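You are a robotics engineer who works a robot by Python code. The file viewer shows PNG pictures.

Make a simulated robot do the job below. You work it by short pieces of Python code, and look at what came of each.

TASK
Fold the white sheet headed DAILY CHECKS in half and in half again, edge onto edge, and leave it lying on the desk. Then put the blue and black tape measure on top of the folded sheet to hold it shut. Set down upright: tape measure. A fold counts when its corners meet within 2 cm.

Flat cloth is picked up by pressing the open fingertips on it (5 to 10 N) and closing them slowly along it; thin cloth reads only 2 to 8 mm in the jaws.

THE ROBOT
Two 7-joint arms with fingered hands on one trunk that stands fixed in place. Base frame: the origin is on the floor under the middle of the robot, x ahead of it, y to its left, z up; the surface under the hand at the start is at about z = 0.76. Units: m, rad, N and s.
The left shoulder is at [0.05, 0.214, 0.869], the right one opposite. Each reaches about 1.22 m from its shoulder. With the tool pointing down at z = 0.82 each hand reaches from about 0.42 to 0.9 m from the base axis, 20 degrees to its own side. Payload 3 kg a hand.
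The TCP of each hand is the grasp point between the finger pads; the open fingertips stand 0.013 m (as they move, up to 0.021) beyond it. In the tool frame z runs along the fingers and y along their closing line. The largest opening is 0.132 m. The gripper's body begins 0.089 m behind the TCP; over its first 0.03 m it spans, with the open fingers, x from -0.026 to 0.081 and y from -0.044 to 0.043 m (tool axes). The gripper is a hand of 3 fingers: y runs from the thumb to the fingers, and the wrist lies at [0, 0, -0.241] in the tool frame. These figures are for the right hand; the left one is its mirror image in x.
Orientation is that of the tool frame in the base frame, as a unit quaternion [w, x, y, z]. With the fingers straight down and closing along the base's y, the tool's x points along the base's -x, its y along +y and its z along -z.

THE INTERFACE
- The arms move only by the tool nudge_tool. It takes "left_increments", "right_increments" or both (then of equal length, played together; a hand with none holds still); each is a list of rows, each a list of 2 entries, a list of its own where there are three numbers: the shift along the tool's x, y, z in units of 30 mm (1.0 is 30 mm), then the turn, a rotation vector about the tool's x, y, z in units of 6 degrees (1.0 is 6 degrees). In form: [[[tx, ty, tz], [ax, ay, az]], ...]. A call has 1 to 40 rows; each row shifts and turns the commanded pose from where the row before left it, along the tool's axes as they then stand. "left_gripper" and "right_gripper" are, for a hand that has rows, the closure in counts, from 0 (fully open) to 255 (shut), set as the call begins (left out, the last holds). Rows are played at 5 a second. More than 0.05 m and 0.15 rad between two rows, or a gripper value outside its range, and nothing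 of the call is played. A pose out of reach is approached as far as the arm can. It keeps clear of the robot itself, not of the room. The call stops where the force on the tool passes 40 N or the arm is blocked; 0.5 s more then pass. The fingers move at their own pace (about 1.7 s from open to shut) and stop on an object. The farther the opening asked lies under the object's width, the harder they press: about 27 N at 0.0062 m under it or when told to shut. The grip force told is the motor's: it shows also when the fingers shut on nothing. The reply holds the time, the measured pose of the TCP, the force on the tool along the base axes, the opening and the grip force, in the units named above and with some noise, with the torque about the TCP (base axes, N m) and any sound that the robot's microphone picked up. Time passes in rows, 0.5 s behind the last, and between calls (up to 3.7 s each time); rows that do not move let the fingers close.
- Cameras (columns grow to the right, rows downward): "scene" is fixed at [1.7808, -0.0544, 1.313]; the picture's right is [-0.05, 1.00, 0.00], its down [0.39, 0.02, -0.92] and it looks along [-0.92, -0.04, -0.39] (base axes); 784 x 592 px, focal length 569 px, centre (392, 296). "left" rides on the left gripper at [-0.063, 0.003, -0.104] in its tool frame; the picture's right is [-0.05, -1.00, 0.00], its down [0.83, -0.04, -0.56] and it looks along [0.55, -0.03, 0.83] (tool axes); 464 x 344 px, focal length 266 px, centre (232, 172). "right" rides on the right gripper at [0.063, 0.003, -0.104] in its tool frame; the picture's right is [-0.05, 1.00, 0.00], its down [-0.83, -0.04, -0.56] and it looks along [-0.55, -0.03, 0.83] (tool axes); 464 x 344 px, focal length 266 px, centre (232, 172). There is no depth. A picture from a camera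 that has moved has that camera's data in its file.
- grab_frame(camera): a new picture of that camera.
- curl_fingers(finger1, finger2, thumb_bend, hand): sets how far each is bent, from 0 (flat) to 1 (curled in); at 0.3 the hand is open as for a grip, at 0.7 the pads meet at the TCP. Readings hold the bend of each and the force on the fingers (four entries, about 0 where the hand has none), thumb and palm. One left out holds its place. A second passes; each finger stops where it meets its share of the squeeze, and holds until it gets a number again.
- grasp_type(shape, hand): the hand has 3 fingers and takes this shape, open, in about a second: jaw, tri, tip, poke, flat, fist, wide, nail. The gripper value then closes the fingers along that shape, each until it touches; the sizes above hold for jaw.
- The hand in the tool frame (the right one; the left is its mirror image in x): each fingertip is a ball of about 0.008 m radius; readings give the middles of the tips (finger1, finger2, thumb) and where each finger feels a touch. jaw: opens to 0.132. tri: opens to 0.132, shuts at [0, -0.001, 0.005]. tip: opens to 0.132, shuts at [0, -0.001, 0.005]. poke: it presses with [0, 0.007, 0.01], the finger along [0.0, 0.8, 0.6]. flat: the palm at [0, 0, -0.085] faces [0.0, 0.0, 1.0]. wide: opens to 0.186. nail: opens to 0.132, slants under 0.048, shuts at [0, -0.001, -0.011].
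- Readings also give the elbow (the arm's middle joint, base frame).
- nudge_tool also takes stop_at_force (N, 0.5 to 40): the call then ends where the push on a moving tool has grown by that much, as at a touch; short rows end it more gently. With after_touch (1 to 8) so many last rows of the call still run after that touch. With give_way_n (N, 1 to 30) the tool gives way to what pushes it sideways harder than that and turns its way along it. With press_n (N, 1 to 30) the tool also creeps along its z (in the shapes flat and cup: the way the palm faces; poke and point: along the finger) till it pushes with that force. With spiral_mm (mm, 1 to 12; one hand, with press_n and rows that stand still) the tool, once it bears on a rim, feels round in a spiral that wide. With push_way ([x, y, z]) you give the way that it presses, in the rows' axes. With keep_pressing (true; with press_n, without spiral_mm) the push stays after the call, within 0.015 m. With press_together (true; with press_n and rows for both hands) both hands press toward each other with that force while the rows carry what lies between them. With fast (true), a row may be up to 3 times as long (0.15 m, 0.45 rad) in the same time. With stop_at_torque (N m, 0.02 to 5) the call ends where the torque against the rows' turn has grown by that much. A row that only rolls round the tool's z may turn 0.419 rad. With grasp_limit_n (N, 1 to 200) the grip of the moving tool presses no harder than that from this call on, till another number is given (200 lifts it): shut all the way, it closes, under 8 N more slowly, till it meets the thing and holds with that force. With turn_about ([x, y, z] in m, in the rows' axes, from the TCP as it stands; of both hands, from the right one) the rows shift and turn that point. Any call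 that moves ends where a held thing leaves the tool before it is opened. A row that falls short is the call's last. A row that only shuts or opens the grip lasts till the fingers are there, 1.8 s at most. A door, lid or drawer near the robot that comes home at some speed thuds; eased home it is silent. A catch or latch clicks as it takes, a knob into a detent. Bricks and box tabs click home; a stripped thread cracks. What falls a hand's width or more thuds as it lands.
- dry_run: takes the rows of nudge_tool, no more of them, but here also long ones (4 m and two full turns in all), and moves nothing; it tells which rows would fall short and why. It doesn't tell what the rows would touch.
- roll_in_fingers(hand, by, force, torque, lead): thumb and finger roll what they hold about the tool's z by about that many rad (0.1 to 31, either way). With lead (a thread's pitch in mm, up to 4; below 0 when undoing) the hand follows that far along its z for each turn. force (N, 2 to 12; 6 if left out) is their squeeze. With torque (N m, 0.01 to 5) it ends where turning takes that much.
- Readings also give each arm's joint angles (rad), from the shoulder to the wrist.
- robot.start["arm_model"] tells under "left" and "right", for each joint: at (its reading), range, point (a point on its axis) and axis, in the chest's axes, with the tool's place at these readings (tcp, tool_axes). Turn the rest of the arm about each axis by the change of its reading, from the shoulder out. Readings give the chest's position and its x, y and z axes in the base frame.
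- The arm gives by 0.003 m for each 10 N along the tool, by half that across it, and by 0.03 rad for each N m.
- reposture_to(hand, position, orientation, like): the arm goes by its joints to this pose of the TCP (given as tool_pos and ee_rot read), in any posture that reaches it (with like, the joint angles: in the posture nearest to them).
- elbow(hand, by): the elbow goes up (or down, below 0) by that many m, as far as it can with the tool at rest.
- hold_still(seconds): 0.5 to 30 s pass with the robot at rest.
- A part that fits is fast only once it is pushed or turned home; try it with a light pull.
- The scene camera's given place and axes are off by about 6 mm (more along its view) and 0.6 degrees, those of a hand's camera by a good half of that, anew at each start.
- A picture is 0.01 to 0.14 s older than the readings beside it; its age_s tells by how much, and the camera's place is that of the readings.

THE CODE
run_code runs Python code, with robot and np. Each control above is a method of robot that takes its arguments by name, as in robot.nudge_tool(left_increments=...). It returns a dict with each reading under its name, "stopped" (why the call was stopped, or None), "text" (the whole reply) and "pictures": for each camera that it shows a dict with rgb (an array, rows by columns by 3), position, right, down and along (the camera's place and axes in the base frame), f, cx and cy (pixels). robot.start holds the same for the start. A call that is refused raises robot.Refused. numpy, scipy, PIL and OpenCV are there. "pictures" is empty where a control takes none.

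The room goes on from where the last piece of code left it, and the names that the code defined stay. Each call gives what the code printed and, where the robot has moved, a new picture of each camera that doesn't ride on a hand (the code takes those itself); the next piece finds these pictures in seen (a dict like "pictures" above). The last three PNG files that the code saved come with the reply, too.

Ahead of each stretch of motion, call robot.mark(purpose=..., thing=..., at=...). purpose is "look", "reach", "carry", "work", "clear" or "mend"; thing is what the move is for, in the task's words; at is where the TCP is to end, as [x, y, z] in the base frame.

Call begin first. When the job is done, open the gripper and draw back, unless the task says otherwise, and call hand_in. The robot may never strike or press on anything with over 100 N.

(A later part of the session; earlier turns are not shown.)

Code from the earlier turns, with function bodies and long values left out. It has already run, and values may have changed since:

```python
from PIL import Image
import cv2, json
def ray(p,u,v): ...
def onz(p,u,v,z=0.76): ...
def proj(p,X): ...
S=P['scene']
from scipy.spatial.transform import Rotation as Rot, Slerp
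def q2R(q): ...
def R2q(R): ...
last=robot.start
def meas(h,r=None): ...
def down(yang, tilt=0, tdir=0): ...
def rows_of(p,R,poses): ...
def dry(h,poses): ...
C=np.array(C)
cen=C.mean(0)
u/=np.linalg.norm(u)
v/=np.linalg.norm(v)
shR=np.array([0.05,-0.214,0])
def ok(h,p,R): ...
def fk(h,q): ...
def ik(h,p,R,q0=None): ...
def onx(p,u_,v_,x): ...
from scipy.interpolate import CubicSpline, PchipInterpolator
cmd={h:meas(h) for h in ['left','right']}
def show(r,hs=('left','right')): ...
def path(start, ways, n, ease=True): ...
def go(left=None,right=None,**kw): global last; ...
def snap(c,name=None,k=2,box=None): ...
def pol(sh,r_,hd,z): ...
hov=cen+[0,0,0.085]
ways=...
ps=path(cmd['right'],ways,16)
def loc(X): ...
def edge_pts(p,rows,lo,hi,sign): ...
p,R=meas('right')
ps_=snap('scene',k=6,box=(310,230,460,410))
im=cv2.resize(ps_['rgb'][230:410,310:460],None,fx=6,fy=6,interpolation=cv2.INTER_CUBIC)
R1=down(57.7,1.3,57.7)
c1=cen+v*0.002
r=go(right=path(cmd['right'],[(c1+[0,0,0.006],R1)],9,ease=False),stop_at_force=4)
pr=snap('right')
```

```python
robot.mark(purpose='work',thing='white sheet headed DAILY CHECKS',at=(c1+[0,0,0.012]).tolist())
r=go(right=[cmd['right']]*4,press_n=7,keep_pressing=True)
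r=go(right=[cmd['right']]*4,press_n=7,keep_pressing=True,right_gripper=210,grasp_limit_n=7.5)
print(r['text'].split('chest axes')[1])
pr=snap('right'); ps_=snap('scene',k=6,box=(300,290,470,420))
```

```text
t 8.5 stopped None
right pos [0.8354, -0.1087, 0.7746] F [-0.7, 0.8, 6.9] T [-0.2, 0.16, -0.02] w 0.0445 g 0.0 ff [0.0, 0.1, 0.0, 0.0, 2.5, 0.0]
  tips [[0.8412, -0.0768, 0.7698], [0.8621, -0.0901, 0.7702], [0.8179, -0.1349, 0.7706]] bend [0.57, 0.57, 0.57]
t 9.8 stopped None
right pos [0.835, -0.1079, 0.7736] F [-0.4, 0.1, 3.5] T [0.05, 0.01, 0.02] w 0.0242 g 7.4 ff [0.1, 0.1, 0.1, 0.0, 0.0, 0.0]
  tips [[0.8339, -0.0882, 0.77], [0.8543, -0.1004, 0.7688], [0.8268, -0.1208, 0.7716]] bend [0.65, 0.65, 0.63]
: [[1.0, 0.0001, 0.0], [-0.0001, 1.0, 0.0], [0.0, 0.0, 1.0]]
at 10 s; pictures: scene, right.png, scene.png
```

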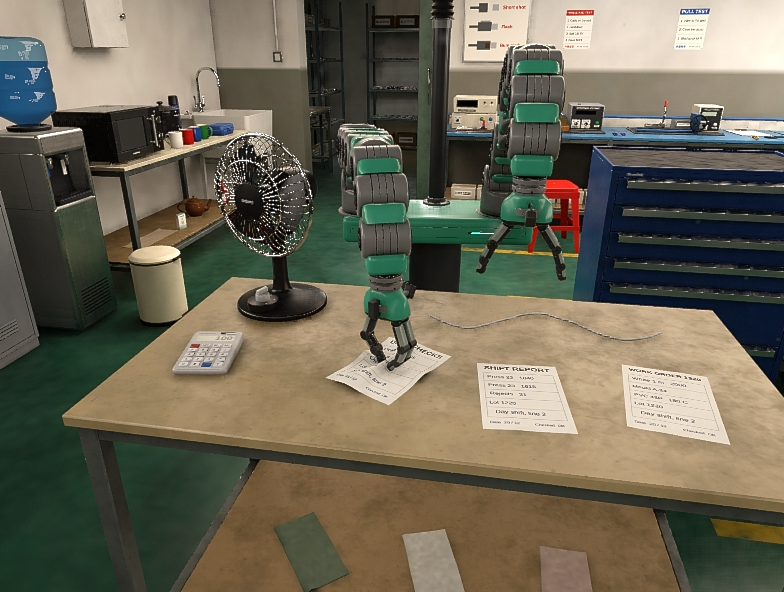

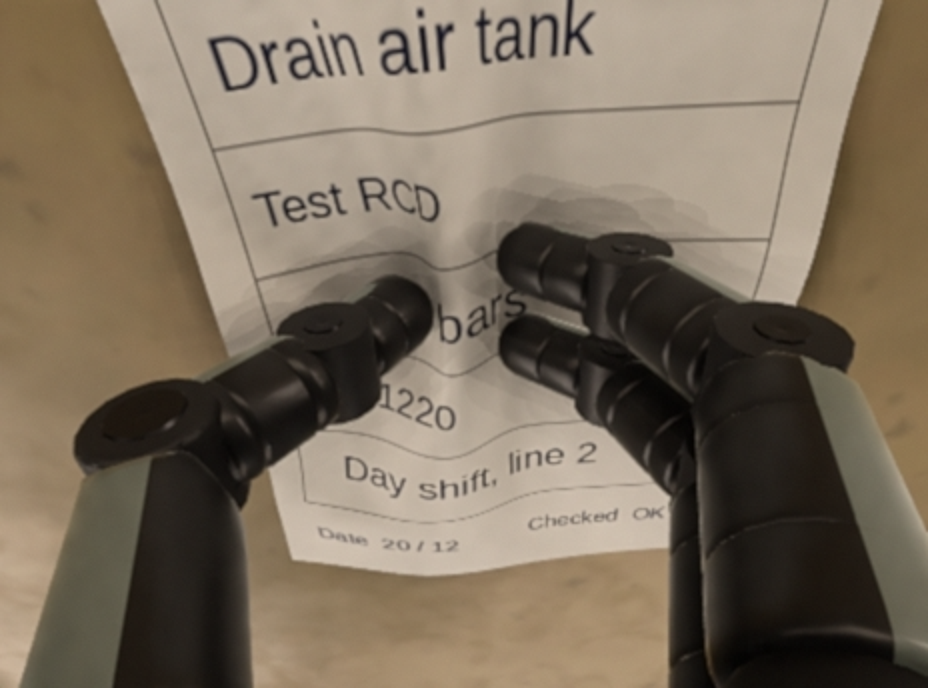

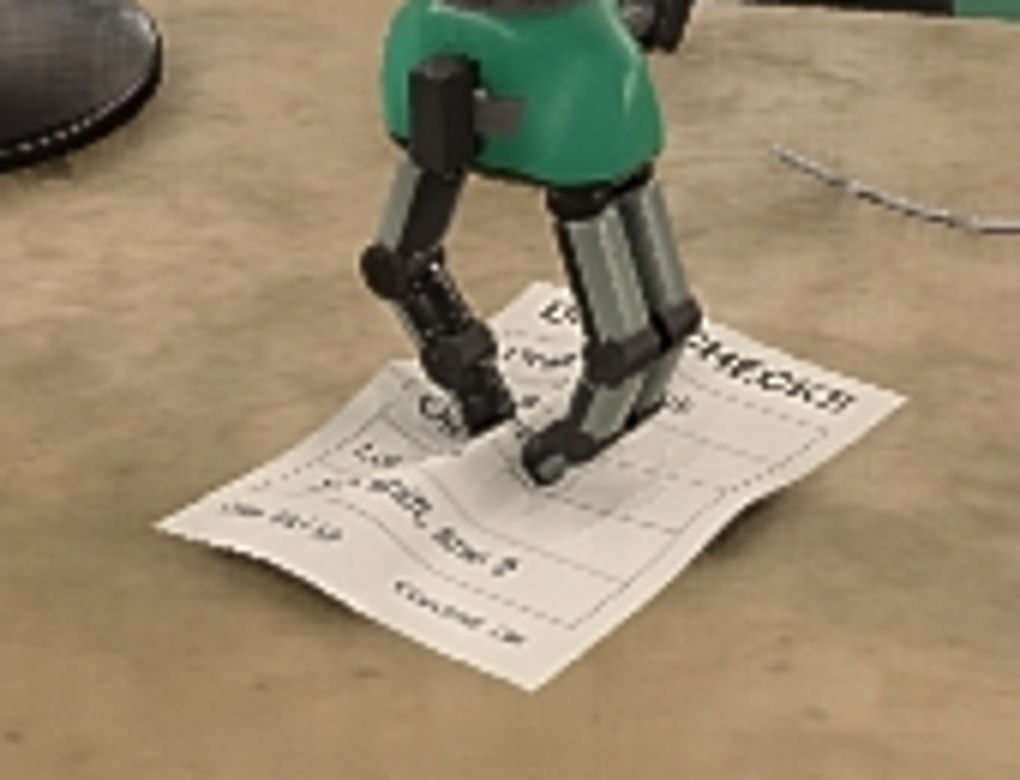

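```python
for q in [(429,315),(445,323),(465,328),(490,322),(530,313),(570,320)]: print(onz(S,*q,0.763))
def hd(a): a=np.radians(a); return np.array([np.cos(a),np.sin(a),0])
Pc=np.array([0.775,-0.07,0.775])
print(dry('left',[(Pc+[0,0,0.08],down(80)),(Pc,down(80)),(Pc+[0,0,0.04],down(80,20,-100)),(Pc+[0,0,0.005],down(80,42,-100))]))
q,c=ik('left',Pc+[0,0,0.005],down(80,42,-100)); print(q,c,fk('left',q)[2])
Pr=Pc+hd(-100)*0.02
print(dry('right',[(Pc,down(80)),(Pc+[0.0,-0.10,0.06],down(150)),(Pr,down(170,8,-100))]))
q,c=ik('right',Pr,down(170,8,-100),q0=[0,0.4,0,0.1,0,0.5,-2.7]); print(q,c,fk('right',q)[2])
```

```text
[ 0.6048 -0.0275  0.763 ]
[0.6448 0.0073 0.763 ]
[0.6675 0.0497 0.763 ]
[0.6348 0.1071 0.763 ]
[0.5827 0.2039 0.763 ]
[0.6158 0.2867 0.763 ]
left hand would fall short: row 1, 2, 3 (row 1: the arm would meet the other arm; short by 0.045 m and 0.017 rad; another posture of the arm reaches the last pose)
left fingertips at the last pose, as now bent (base frame): [[0.796, -0.021, 0.727], [0.773, -0.017, 0.727], [0.765, -0.127, 0.828]]
[-0.1062  0.5257  0.0221 -0.0277  0.7382  0.5744  1.5571] 1.0263330750864481e-07 [[0.05   0.2138 0.8691]
 [0.1167 0.2067 1.0879]
 [0.2673 0.1899 1.0869]
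 [0.5532 0.1722 1.0076]
 [0.6285 0.1675 1.0154]
 [0.803  0.089  0.9593]
 [0.7961 0.0495 0.9147]]
every row is in reach
right fingertips at the last pose, as now bent (base frame): [[0.754, -0.1, 0.769], [0.758, -0.077, 0.766], [0.786, -0.093, 0.769]]
[-0.2281  0.4371 -0.      0.0976 -0.1288  0.4986 -2.7258] 5.189140869759267e-28 [[ 0.05   -0.2137  0.8691]
 [ 0.1226 -0.1969  1.0834]
 [ 0.2647 -0.1614  1.1223]
 [ 0.5563 -0.0938  1.151 ]
 [ 0.6294 -0.0768  1.1411]
 [ 0.7774 -0.0566  1.0141]
 [ 0.7759 -0.0649  0.9546]]
at 10 s; pictures: scene
```

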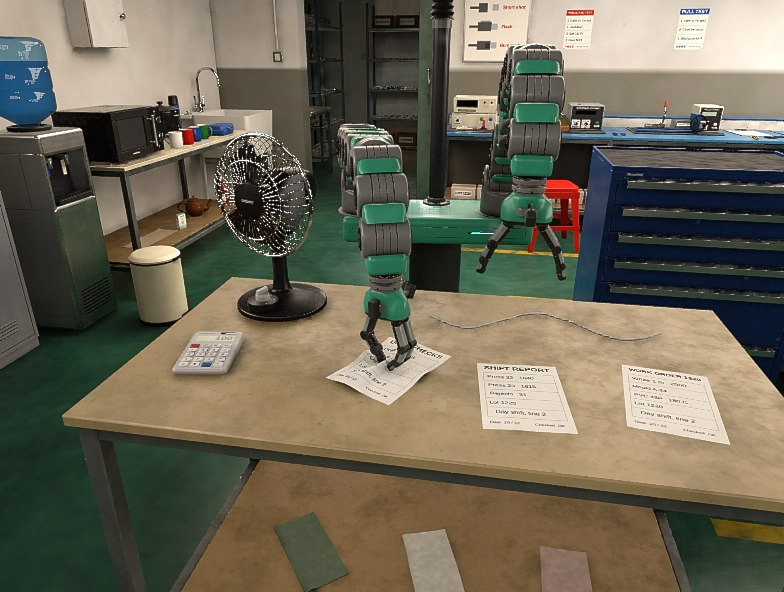

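```python
p,R=cmd['right']; tgt=np.array([0.775,-0.058,p[2]]); Rt=Rot.from_euler('z',22,degrees=True).as_matrix()@R
robot.mark(purpose='carry',thing='white sheet headed DAILY CHECKS',at=tgt.tolist())
r=go(right=[(p,R)]*2+path((p,R),[(tgt,Rt)],11),press_n=4,right_gripper=190,grasp_limit_n=200)
pr=snap('right'); ps_=snap('scene',k=6,box=(320,280,490,410))
```

```text
t 13.6 stopped None
right pos [0.7739, -0.0588, 0.7762] F [-0.2, 0.4, 1.5] T [-0.05, 0.0, -0.01] w 0.032 g 0.1 ff [0.0, 0.1, 0.1, 0.1, 0.0, 0.0]
  tips [[0.7663, -0.0318, 0.7707], [0.7894, -0.0361, 0.7709], [0.7685, -0.0852, 0.7704]] bend [0.6, 0.6, 0.6]
at 14 s; pictures: scene, right.png, scene.png
```

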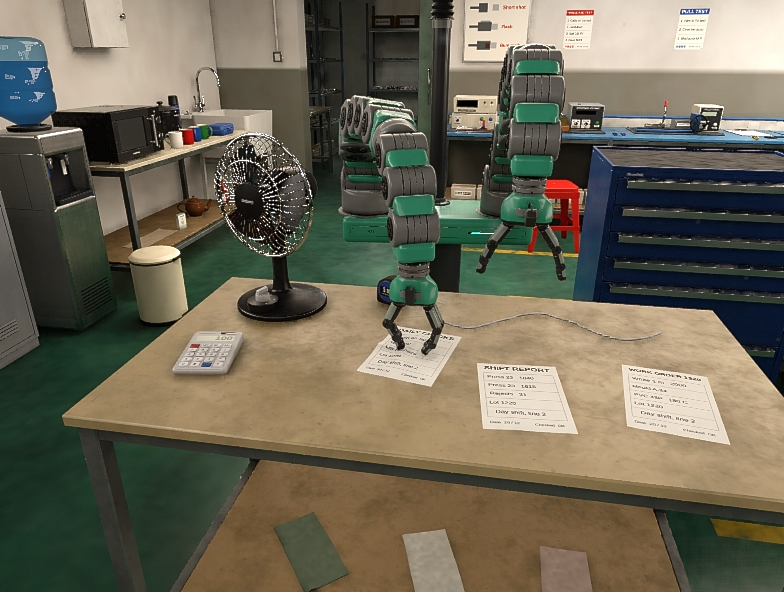

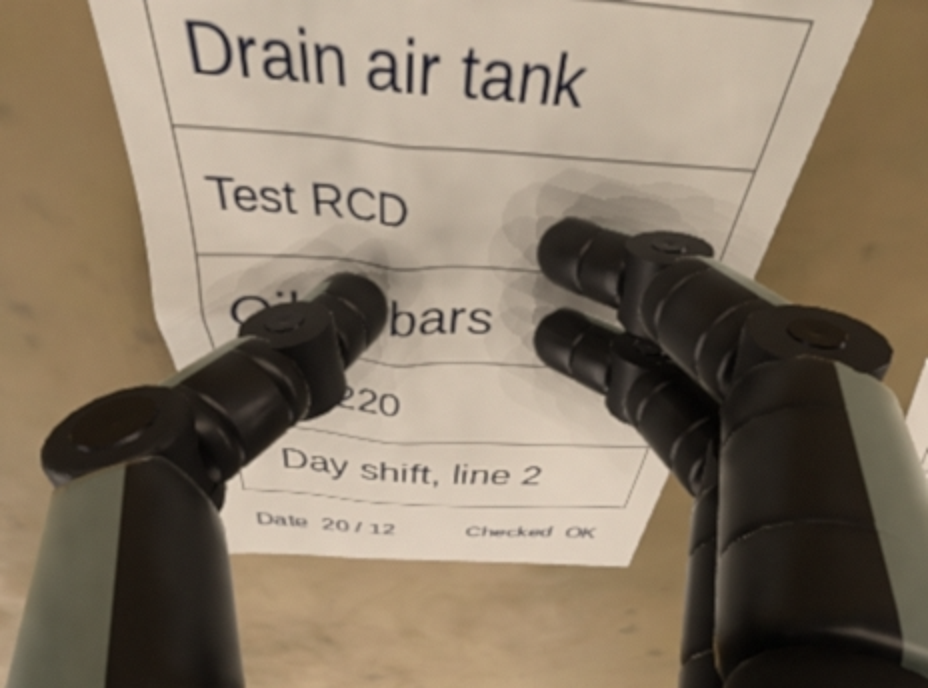

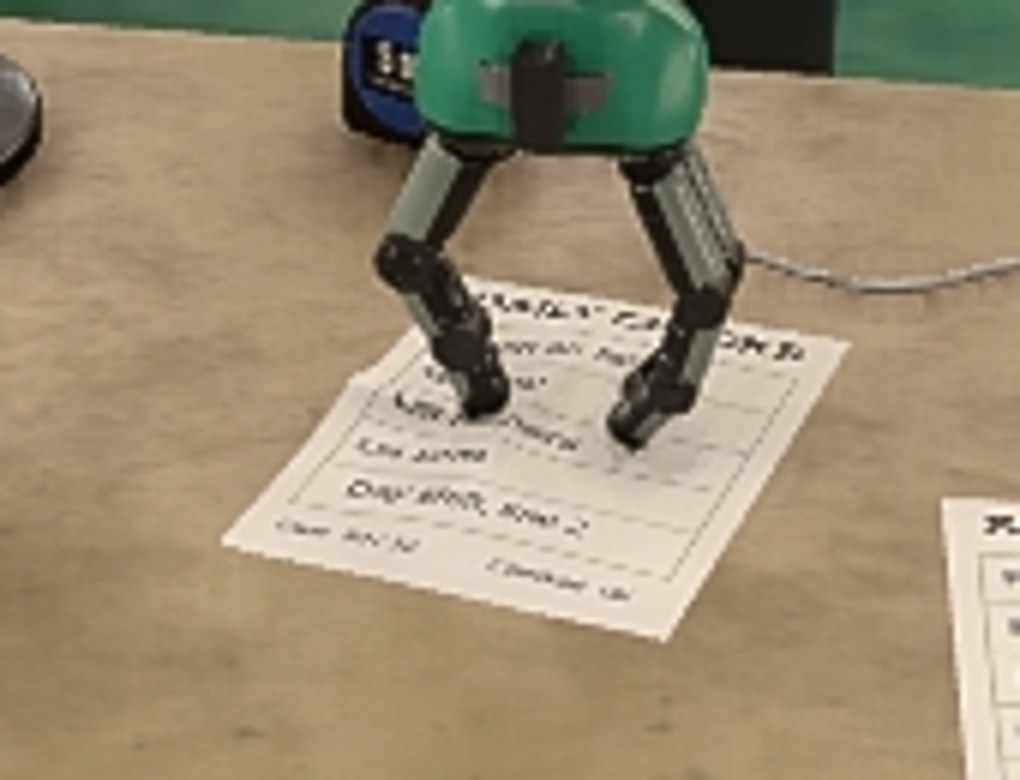

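```python
ZS=0.7607
def sc(x,y,org,k=6,z=ZS,p=None): return onz(p or S,org[0]+x/k,org[1]+y/k,z)
Q=[sc(x,y,(320,280)) for x,y in [(463,272),(851,342),(667,641),(221,543)]]
for i in range(4): print(Q[i],np.linalg.norm(Q[i]-Q[(i+1)%4]))
cen=(Q[1]+Q[3])/2+np.array([0.002,0.001,0]); u=Q[2]-Q[1]; u/=np.linalg.norm(u); v=np.array([-u[1],u[0],0]); av=np.degrees(np.arctan2(v[1],v[0])); print(cen,av)
Rw=np.array([0.775,-0.225,0.93])
pR=path(cmd['right'],[(cmd['right'][0]+[0,-0.004,0.04],down(84)),(np.array([0.78,-0.13,0.895]),down(115)),(Rw,down(148))],15)
hov=np.array([cen[0],cen[1],0.84])
pL=path(cmd['left'],[(hov,down(av))],12)
pL=[cmd['left']]*5+pL; pR=pR+[pR[-1]]*2
t=robot.dry_run(left_increments=rows_of(*cmd['left'],pL),right_increments=rows_of(*cmd['right'],pR))['text']; print(t)
if 'short' not in t:
    robot.mark(purpose='reach',thing='white sheet headed DAILY CHECKS',at=hov.tolist())
    r=go(left=pL,right=pR)
    pl=snap('left'); ps_=snap('scene',k=6,box=(320,280,490,410))
```

```text
[ 0.6569 -0.0979  0.7607] 0.14686636905610512
[0.7059 0.0406 0.7607] 0.20901025318162672
[ 0.9038 -0.0268  0.7607] 0.1480490705117643
[ 0.8535 -0.1661  0.7607] 0.20811841269098824
[ 0.7817 -0.0618  0.7607] 71.1919303622521
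every row is in reach
left fingertips at the last pose, as now bent (base frame): [[0.817, 0.005, 0.835], [0.795, 0.012, 0.835], [0.758, -0.133, 0.836]]
right fingertips at the last pose, as now bent (base frame): [[0.749, -0.222, 0.922], [0.761, -0.202, 0.922], [0.798, -0.239, 0.923]]
t 17.6 stopped None
left pos [0.781, -0.061, 0.8401] F [0.5, -0.6, 0.5] T [-0.01, 0.01, 0.0] w 0.1319 g 0.1 ff [0.0, 0.0, 0.0, 0.0, 0.0, 0.0]
  tips [[0.8164, 0.0058, 0.8351], [0.7936, 0.0133, 0.8356], [0.7573, -0.1317, 0.8361]] bend [0.3, 0.3, 0.3]
right pos [0.7765, -0.2251, 0.9276] F [-0.8, 0.4, 0.2] T [0.0, 0.02, 0.05] w 0.0323 g 0.1 ff [0.0, 0.0, 0.1, 0.1, 0.0, 0.1]
  tips [[0.7487, -0.2224, 0.9217], [0.7611, -0.2024, 0.9219], [0.7986, -0.2384, 0.9238]] bend [0.6, 0.6, 0.6]
at 18 s; pictures: scene, left.png, scene.png
```

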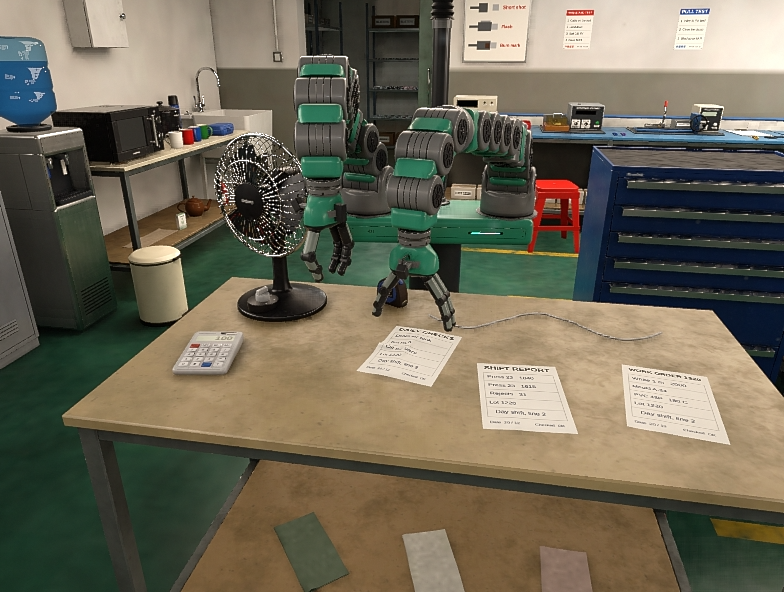

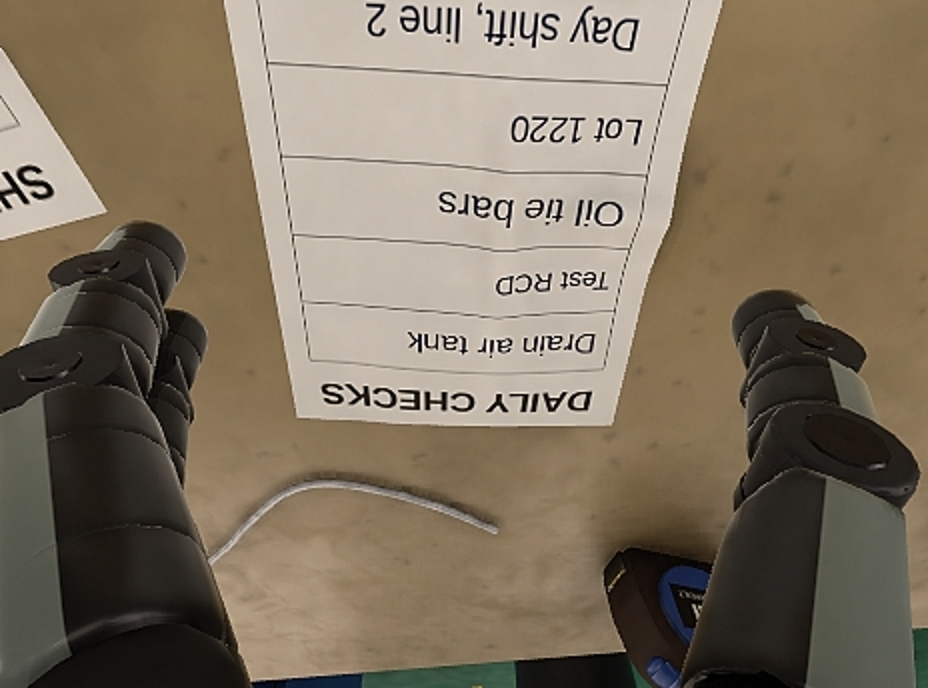

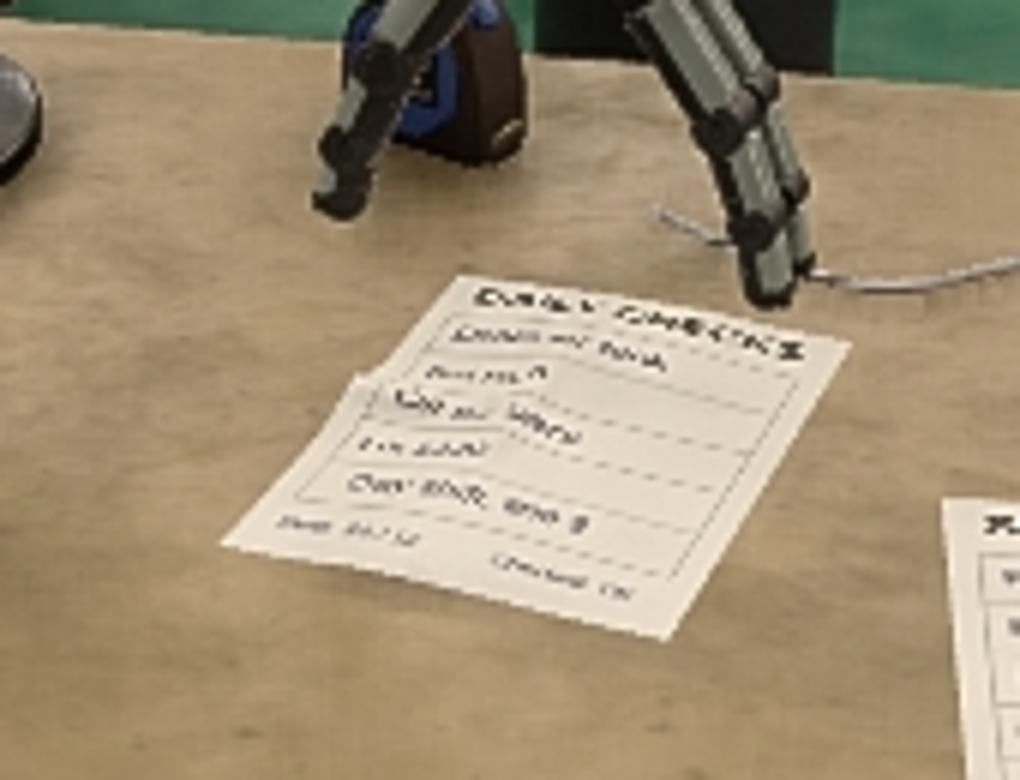

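```python
E1=[];E2=[]
for y in [5,40,80,120,160,200]:
    x=int(111+y*0.178); a=edge_pts(pl,[y],x-8,x+8,1)[0]; x=int(361-y*0.26); b=edge_pts(pl,[y],x-10,x+10,-1)[0]
    E1.append(loc(onz(pl,*a,ZS))); E2.append(loc(onz(pl,*b,ZS))); print(y,E1[-1],E2[-1])
print(loc(onz(pl,296/2,417/2,ZS)),loc(onz(pl,612/2,425/2,ZS)))
p,R=meas('left')
im=cv2.resize(pl['rgb'],None,fx=2,fy=2,interpolation=cv2.INTER_CUBIC)
for t in last['left_fingertips']:
    X=p+R@np.array(t); q=proj(pl,X)*2; rad=0.008/((X-pl['position'])@pl['along'])*pl['f']*2
    cv2.circle(im,tuple(int(round(x)) for x in q),int(rad),(0,255,0),1)
Image.fromarray(im).save('left.png')
print('tape in left cam',onz(pl,624/2,548/2),onz(pl,604/2,572/2))
```

```text
5 [54.9593 71.6403] [ 62.1688 -72.1634]
40 [36.5228 71.4611] [ 43.7235 -71.9637]
80 [12.229  71.2815] [ 19.4734 -72.7468]
120 [-16.3759  71.0406] [ -9.0857 -73.5813]
160 [-50.5537  70.7609] [-43.3155 -72.4556]
200 [-92.104   70.3398] [-84.8153 -73.422 ]
[-101.5352   70.6655] [-99.077  -73.6222]
tape in left cam [ 0.5699 -0.0944  0.76  ] [ 0.5505 -0.0807  0.76  ]
at 18 s; pictures: left.png
```

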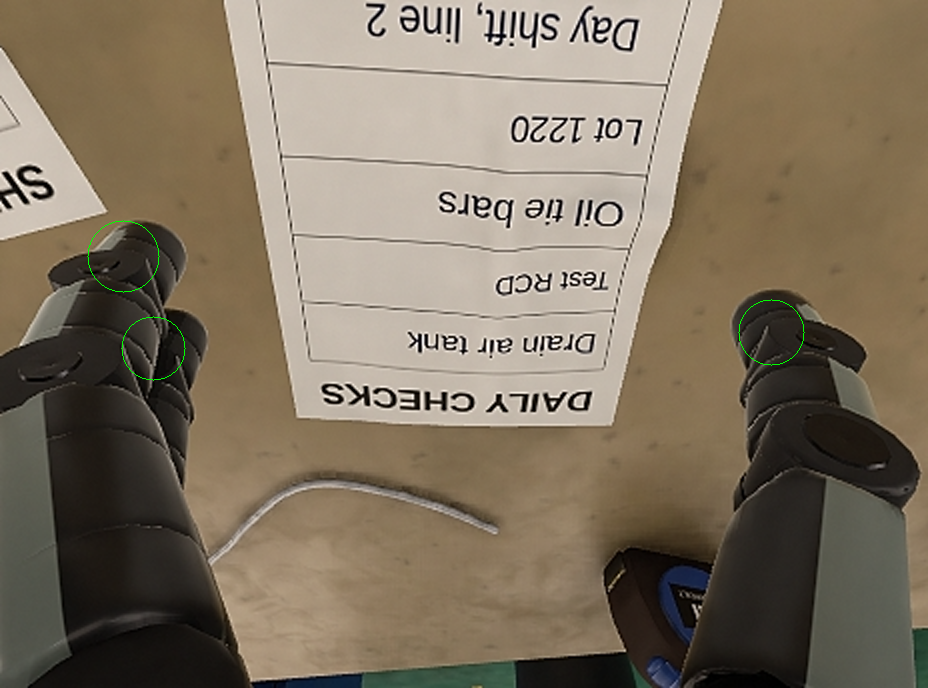

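```python
av=71.7; v=hd(av); u=hd(av-90); cen=cen+u*0.003+v*0.001; cen[2]=0.76
RL=down(av,0.4,av)
robot.mark(purpose='reach',thing='white sheet headed DAILY CHECKS',at=(cen+[0,0,0.014]).tolist())
r=go(left=path(cmd['left'],[(cen+[0,0,0.018],RL)],7),left_gripper=16)
def tipsov(h,p_,name=None,k=2,extra=()):
    p,R=meas(h); im=cv2.resize(p_['rgb'],None,fx=k,fy=k,interpolation=cv2.INTER_CUBIC)
    for t in last[h+'_fingertips']:
        X=p+R@np.array(t); q=proj(p_,X)*k; rad=0.008/((X-p_['position'])@p_['along'])*p_['f']*k
        cv2.circle(im,tuple(int(round(x)) for x in q),int(rad),(0,255,0),1)
    for X in extra: cv2.circle(im,tuple(int(round(x)) for x in proj(p_,X)*k),3,(255,0,0),-1)
    Image.fromarray(im).save((name or h)+'.png')
pl=snap('left'); tipsov('left',pl); ps_=snap('scene',k=6,box=(320,280,490,410))
```

```text
t 19.6 stopped None
left pos [0.7852, -0.0626, 0.7776] F [0.7, -1.0, 0.2] T [0.0, -0.02, 0.02] w 0.1225 g 0.0 ff [0.0, 0.0, 0.2, 0.0, 0.0, 0.1]
  tips [[0.8187, -0.0004, 0.7733], [0.7964, 0.0073, 0.7728], [0.763, -0.1306, 0.7734]] bend [0.33, 0.33, 0.33]
at 20 s; pictures: scene, left.png, scene.png
```

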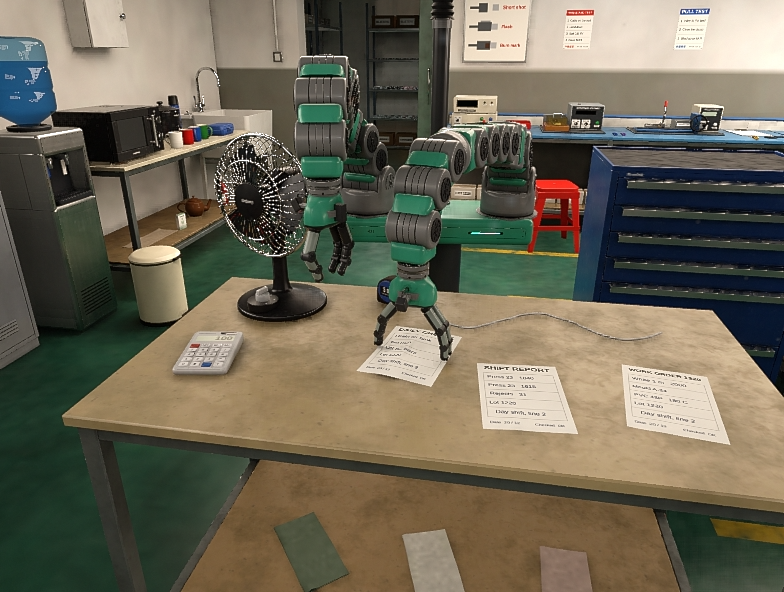

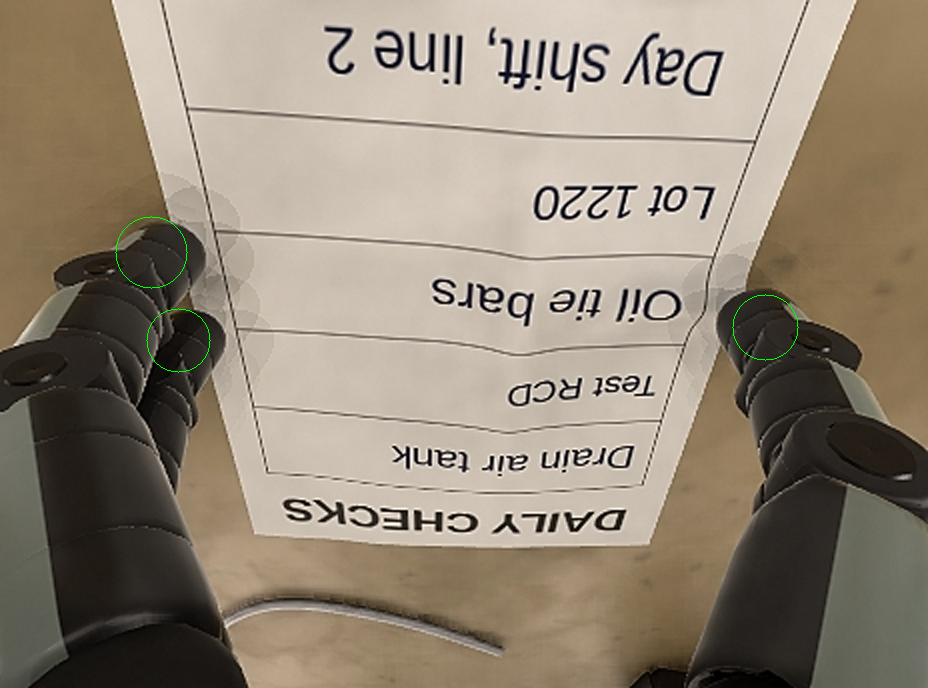

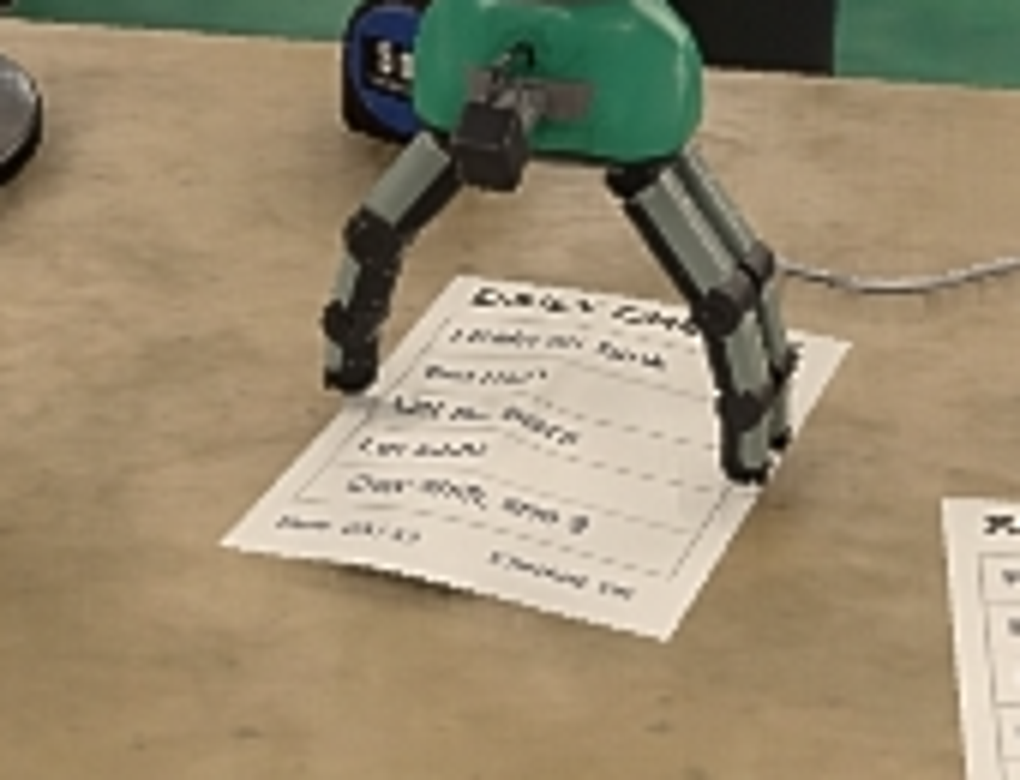

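```python
robot.mark(purpose='work',thing='white sheet headed DAILY CHECKS',at=(cen+[0,0,0.014]).tolist())
r=go(left=[cmd['left']]*5,press_n=6,keep_pressing=True)
for g in (36,56,76):
    r=go(left=[cmd['left']]*1,press_n=6,keep_pressing=True,left_gripper=g)
pl=snap('left'); ps_=snap('scene',k=6,box=(320,280,490,410)); pr=snap('right')
```

```text
t 21.0 stopped None
left pos [0.7846, -0.0618, 0.7719] F [-0.6, 0.3, 5.4] T [0.0, -0.04, 0.01] w 0.1226 g 0.1 ff [0.2, 0.5, 0.1, 0.0, 0.7, 0.1]
  tips [[0.8181, 0.0004, 0.7675], [0.7958, 0.0081, 0.7669], [0.7624, -0.1298, 0.7678]] bend [0.33, 0.33, 0.33]
t 22.0 stopped None
left pos [0.7863, -0.0624, 0.7778] F [0.8, 0.6, 14.0] T [0.27, -0.12, -0.03] w 0.0926 g 9.8 ff [5.6, 3.2, 0.0, 0.0, 3.6, 0.0]
  tips [[0.8109, -0.024, 0.7694], [0.7889, -0.0172, 0.7692], [0.7745, -0.0981, 0.7708]] bend [0.48, 0.48, 0.42]
t 23.4 stopped None
left pos [0.7861, -0.0627, 0.7729] F [-1.3, 1.1, 4.3] T [-0.05, 0.05, 0.01] w 0.1046 g 0.1 ff [1.9, 0.0, 0.0, 0.1, 2.9, 0.0]
  tips [[0.8163, -0.0097, 0.7688], [0.7941, -0.0011, 0.768], [0.7662, -0.121, 0.7684]] bend [0.39, 0.38, 0.38]
t 24.2 stopped None
left pos [0.7861, -0.0626, 0.7727] F [1.7, 0.4, 4.2] T [0.09, 0.01, -0.03] w 0.0971 g 14.2 ff [1.0, 1.3, 0.1, 0.0, 1.8, 0.1]
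  tips [[0.8152, -0.0135, 0.768], [0.7923, -0.0046, 0.768], [0.7684, -0.1174, 0.7686]] bend [0.41, 0.4, 0.4]
at 24 s; pictures: scene, left.png, scene.png, right.png
```

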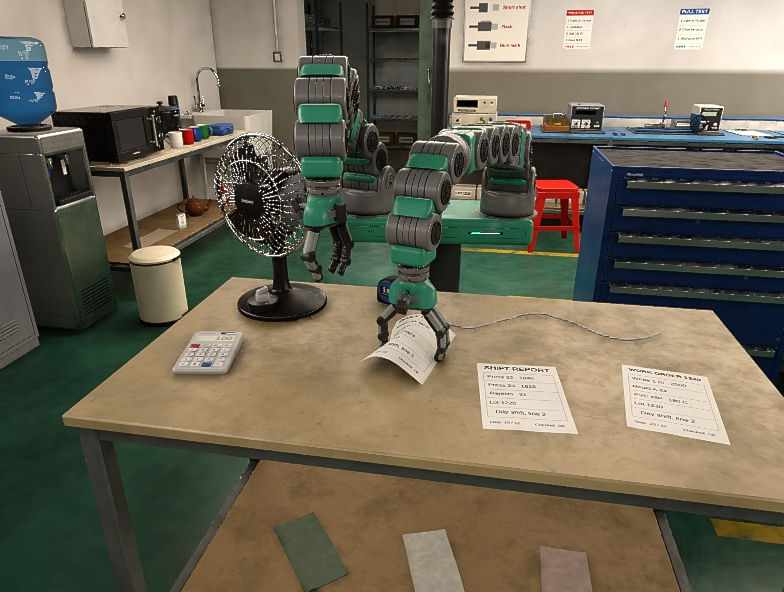

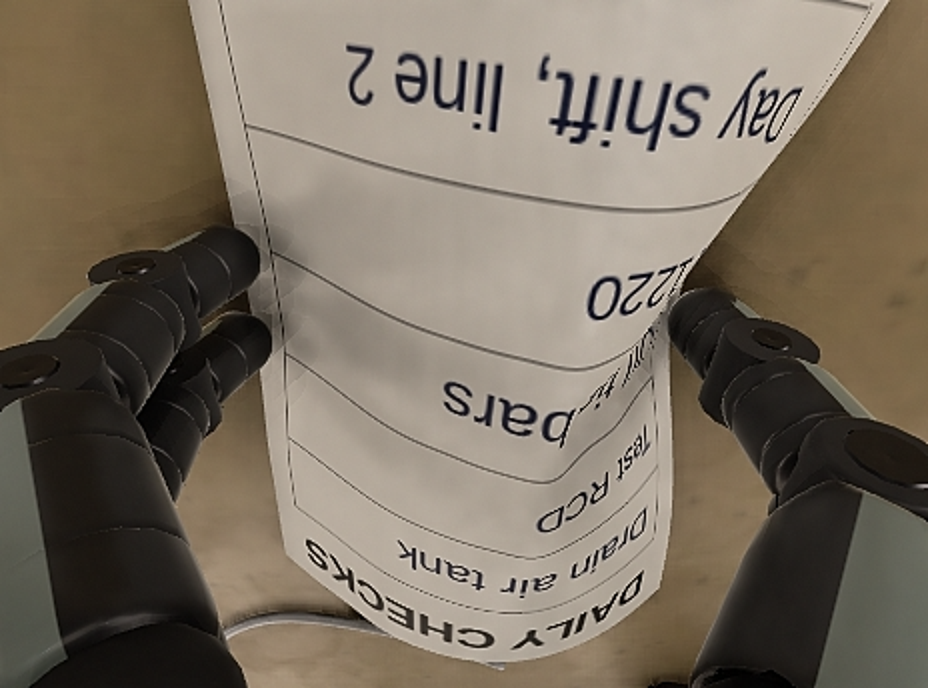

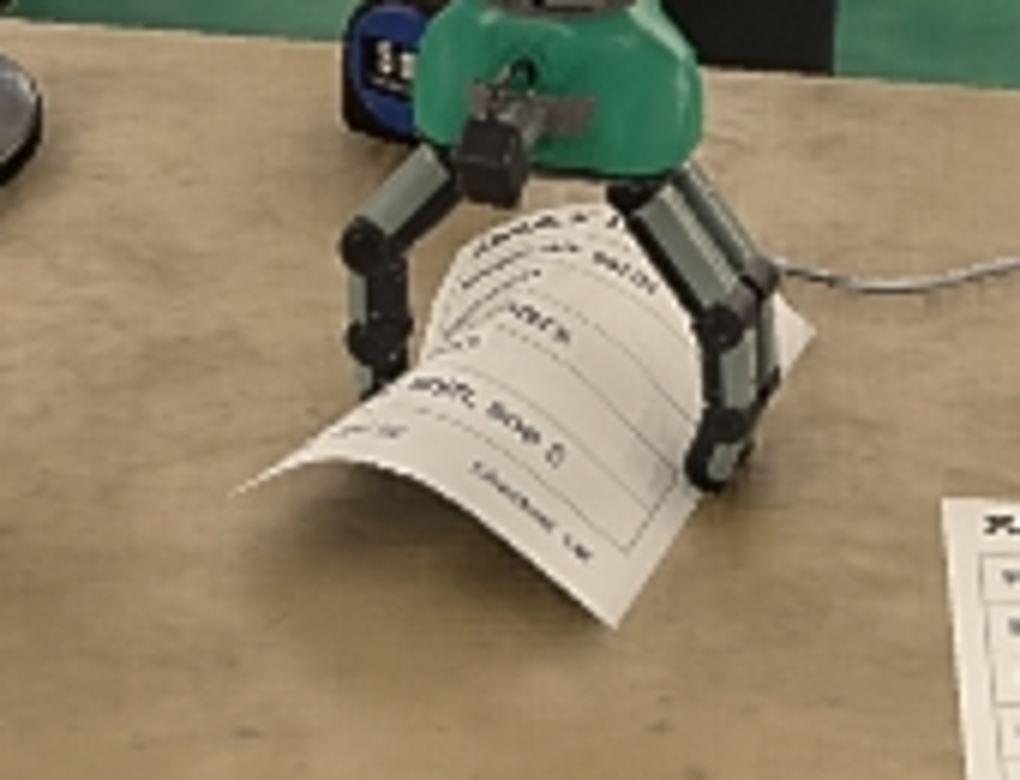

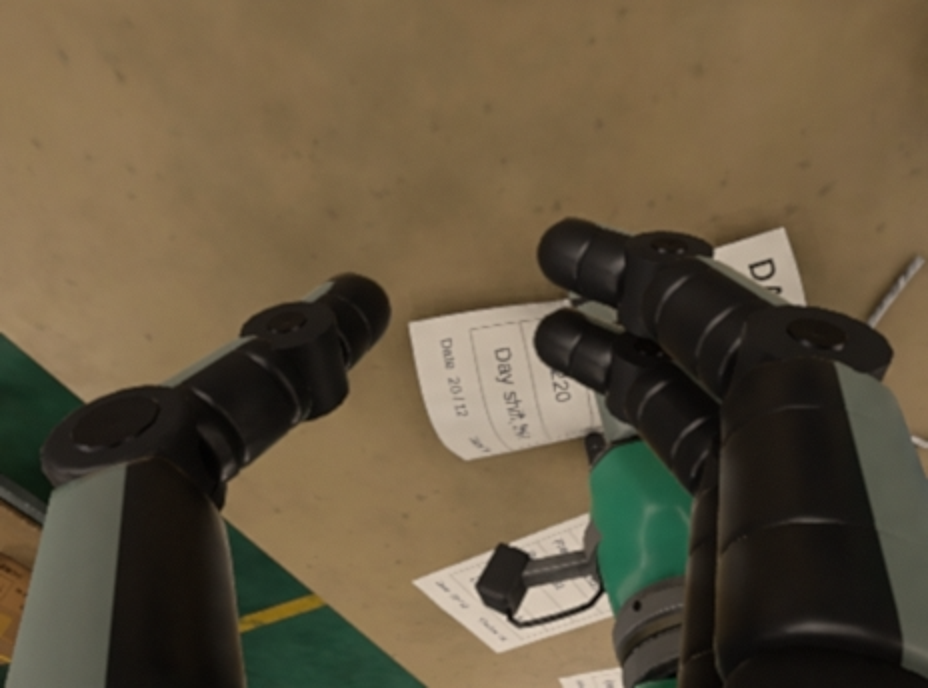

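```python
r=go(left=[cmd['left']]*8,press_n=3,keep_pressing=True,left_gripper=190,grasp_limit_n=7.5)
pl=snap('left'); ps_=snap('scene',k=6,box=(320,280,490,410)); pr=snap('right')
```

```text
t 26.3 stopped None
left pos [0.7857, -0.0629, 0.7731] F [-1.6, 0.9, 6.9] T [-0.08, 0.06, 0.0] w 0.0264 g 1.4 ff [0.7, 0.6, 0.1, 0.0, 4.2, 0.0]
  tips [[0.8021, -0.0504, 0.7694], [0.7797, -0.0418, 0.7694], [0.7789, -0.083, 0.7702]] bend [0.65, 0.64, 0.61]
at 26 s; pictures: scene, left.png, scene.png, right.png
```

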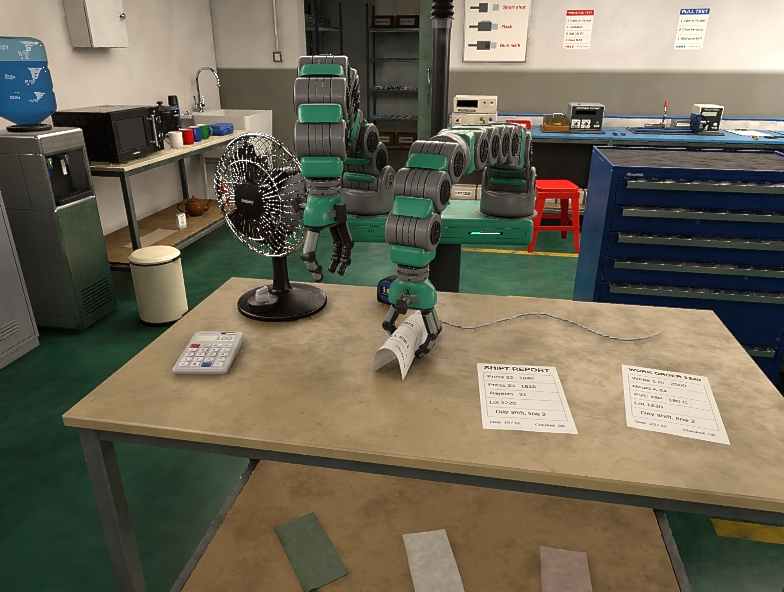

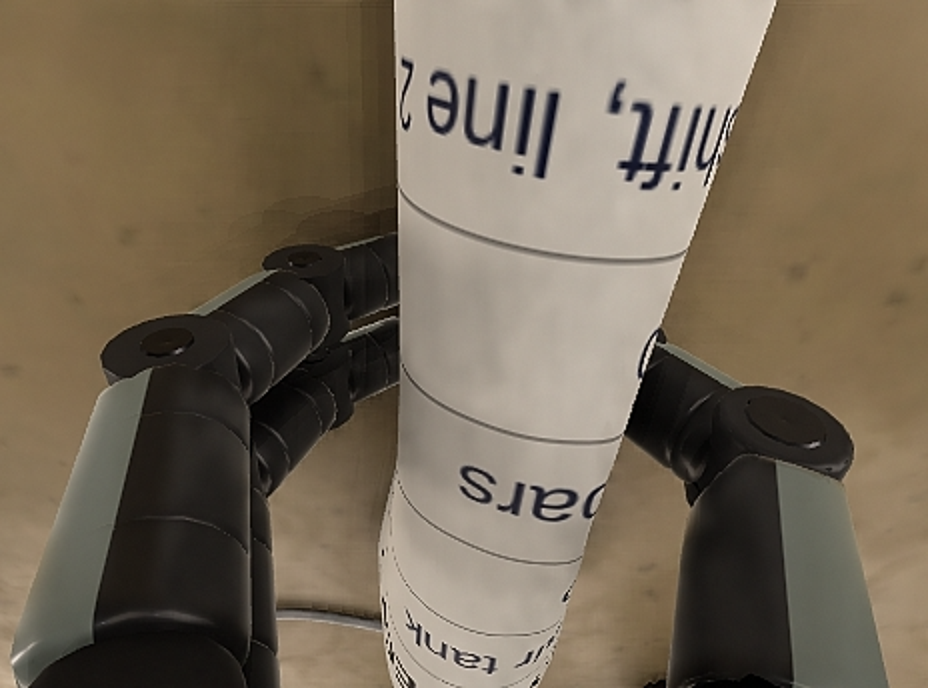

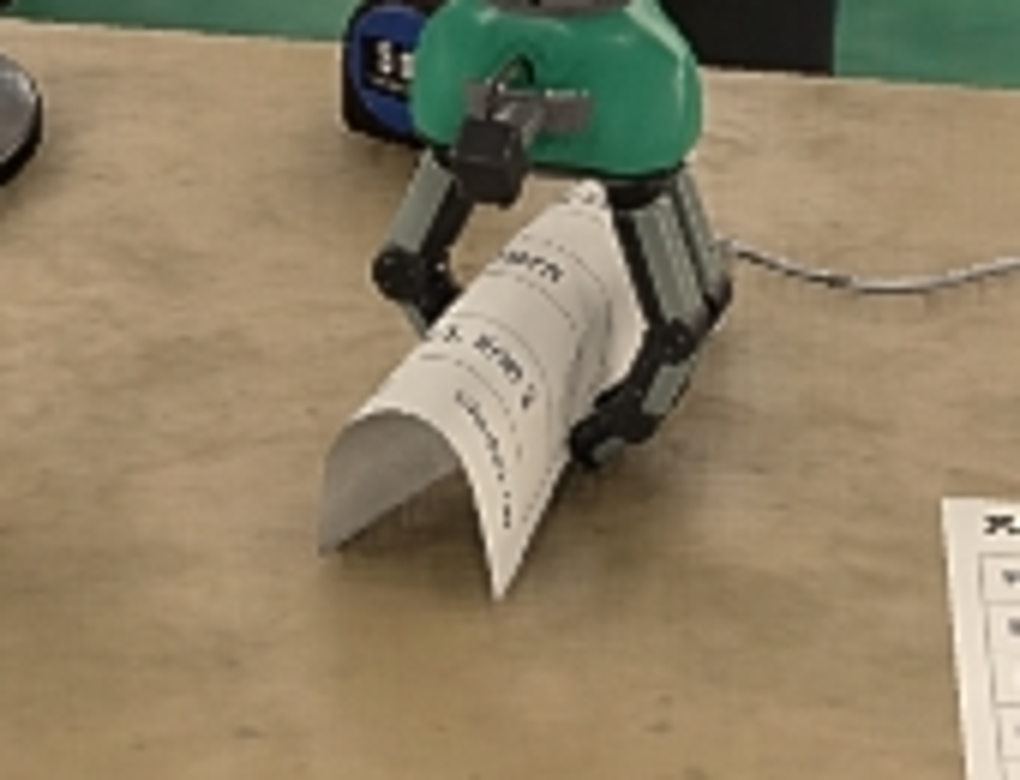

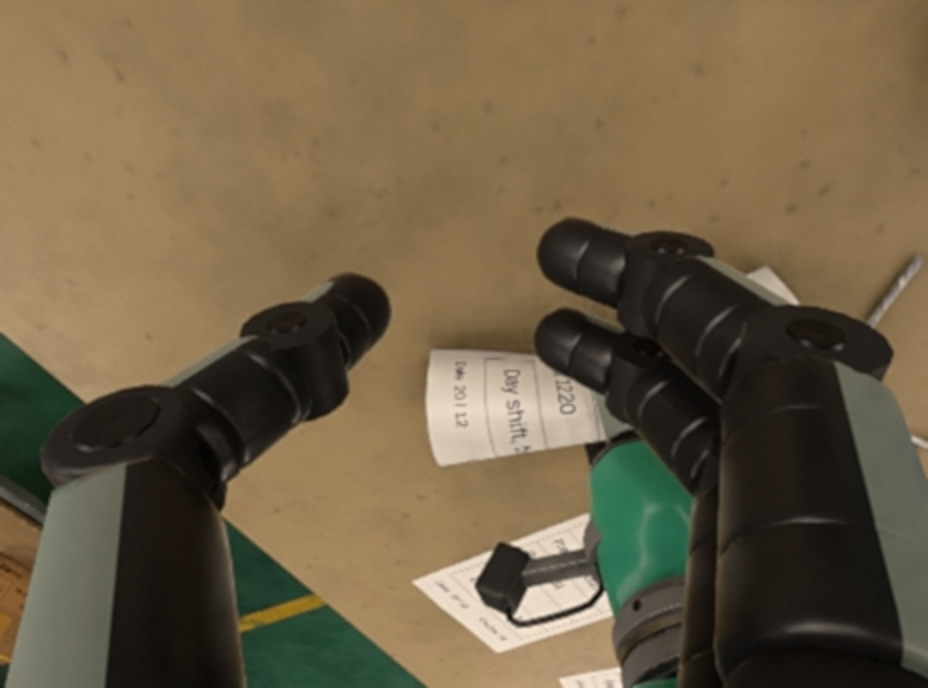

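```python
r=go(left=[cmd['left']]*5,left_gripper=255,grasp_limit_n=6)
pl=snap('left'); ps_=snap('scene',k=6,box=(320,280,490,410))
PL=cen+v*0.02+[0,0,0.018]; RL2=down(av,45,av+180)
for lean in (0,10,20):
    PR=cen+v*0.025+[0,0,0.014]; RR=down(av+90,lean,av)
    pL=[(cmd['left'][0]+[0,0,0.03],down(av,20,av+180)),(PL,RL2),(PL,RL2),(PL,RL2)]
    pR=[cmd['right'],cmd['right'],(PR-v*0.03+[0,0,0.06],RR),(PR,RR)]
    print(lean,robot.dry_run(left_increments=rows_of(*cmd['left'],pL),right_increments=rows_of(*cmd['right'],pR))['text'])
```

```text
t 27.8 stopped None
left pos [0.7845, -0.0628, 0.7729] F [-0.1, -1.4, 5.1] T [-0.09, 0.03, 0.01] w 0.0162 g 6.6 ff [0.0, 0.1, 0.1, 0.1, 3.8, 0.1]
  tips [[0.7987, -0.0569, 0.7699], [0.7764, -0.0482, 0.7695], [0.7809, -0.0757, 0.77]] bend [0.69, 0.69, 0.65]
0 every row is in reach
left fingertips at the last pose, as now bent (base frame): [[0.803, -0.042, 0.766], [0.78, -0.034, 0.766], [0.787, -0.053, 0.785]]
right fingertips at the last pose, as now bent (base frame): [[0.765, -0.042, 0.767], [0.773, -0.019, 0.767], [0.818, -0.046, 0.769]]
10 every row is in reach
left fingertips at the last pose, as now bent (base frame): [[0.803, -0.042, 0.766], [0.78, -0.034, 0.766], [0.787, -0.053, 0.785]]
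right fingertips at the last pose, as now bent (base frame): [[0.766, -0.041, 0.765], [0.773, -0.018, 0.769], [0.818, -0.045, 0.769]]
20 every row is in reach
left fingertips at the last pose, as now bent (base frame): [[0.803, -0.042, 0.766], [0.78, -0.034, 0.766], [0.787, -0.053, 0.785]]
right fingertips at the last pose, as now bent (base frame): [[0.766, -0.039, 0.763], [0.773, -0.018, 0.771], [0.818, -0.045, 0.769]]
at 28 s; pictures: scene, left.png, scene.png
```

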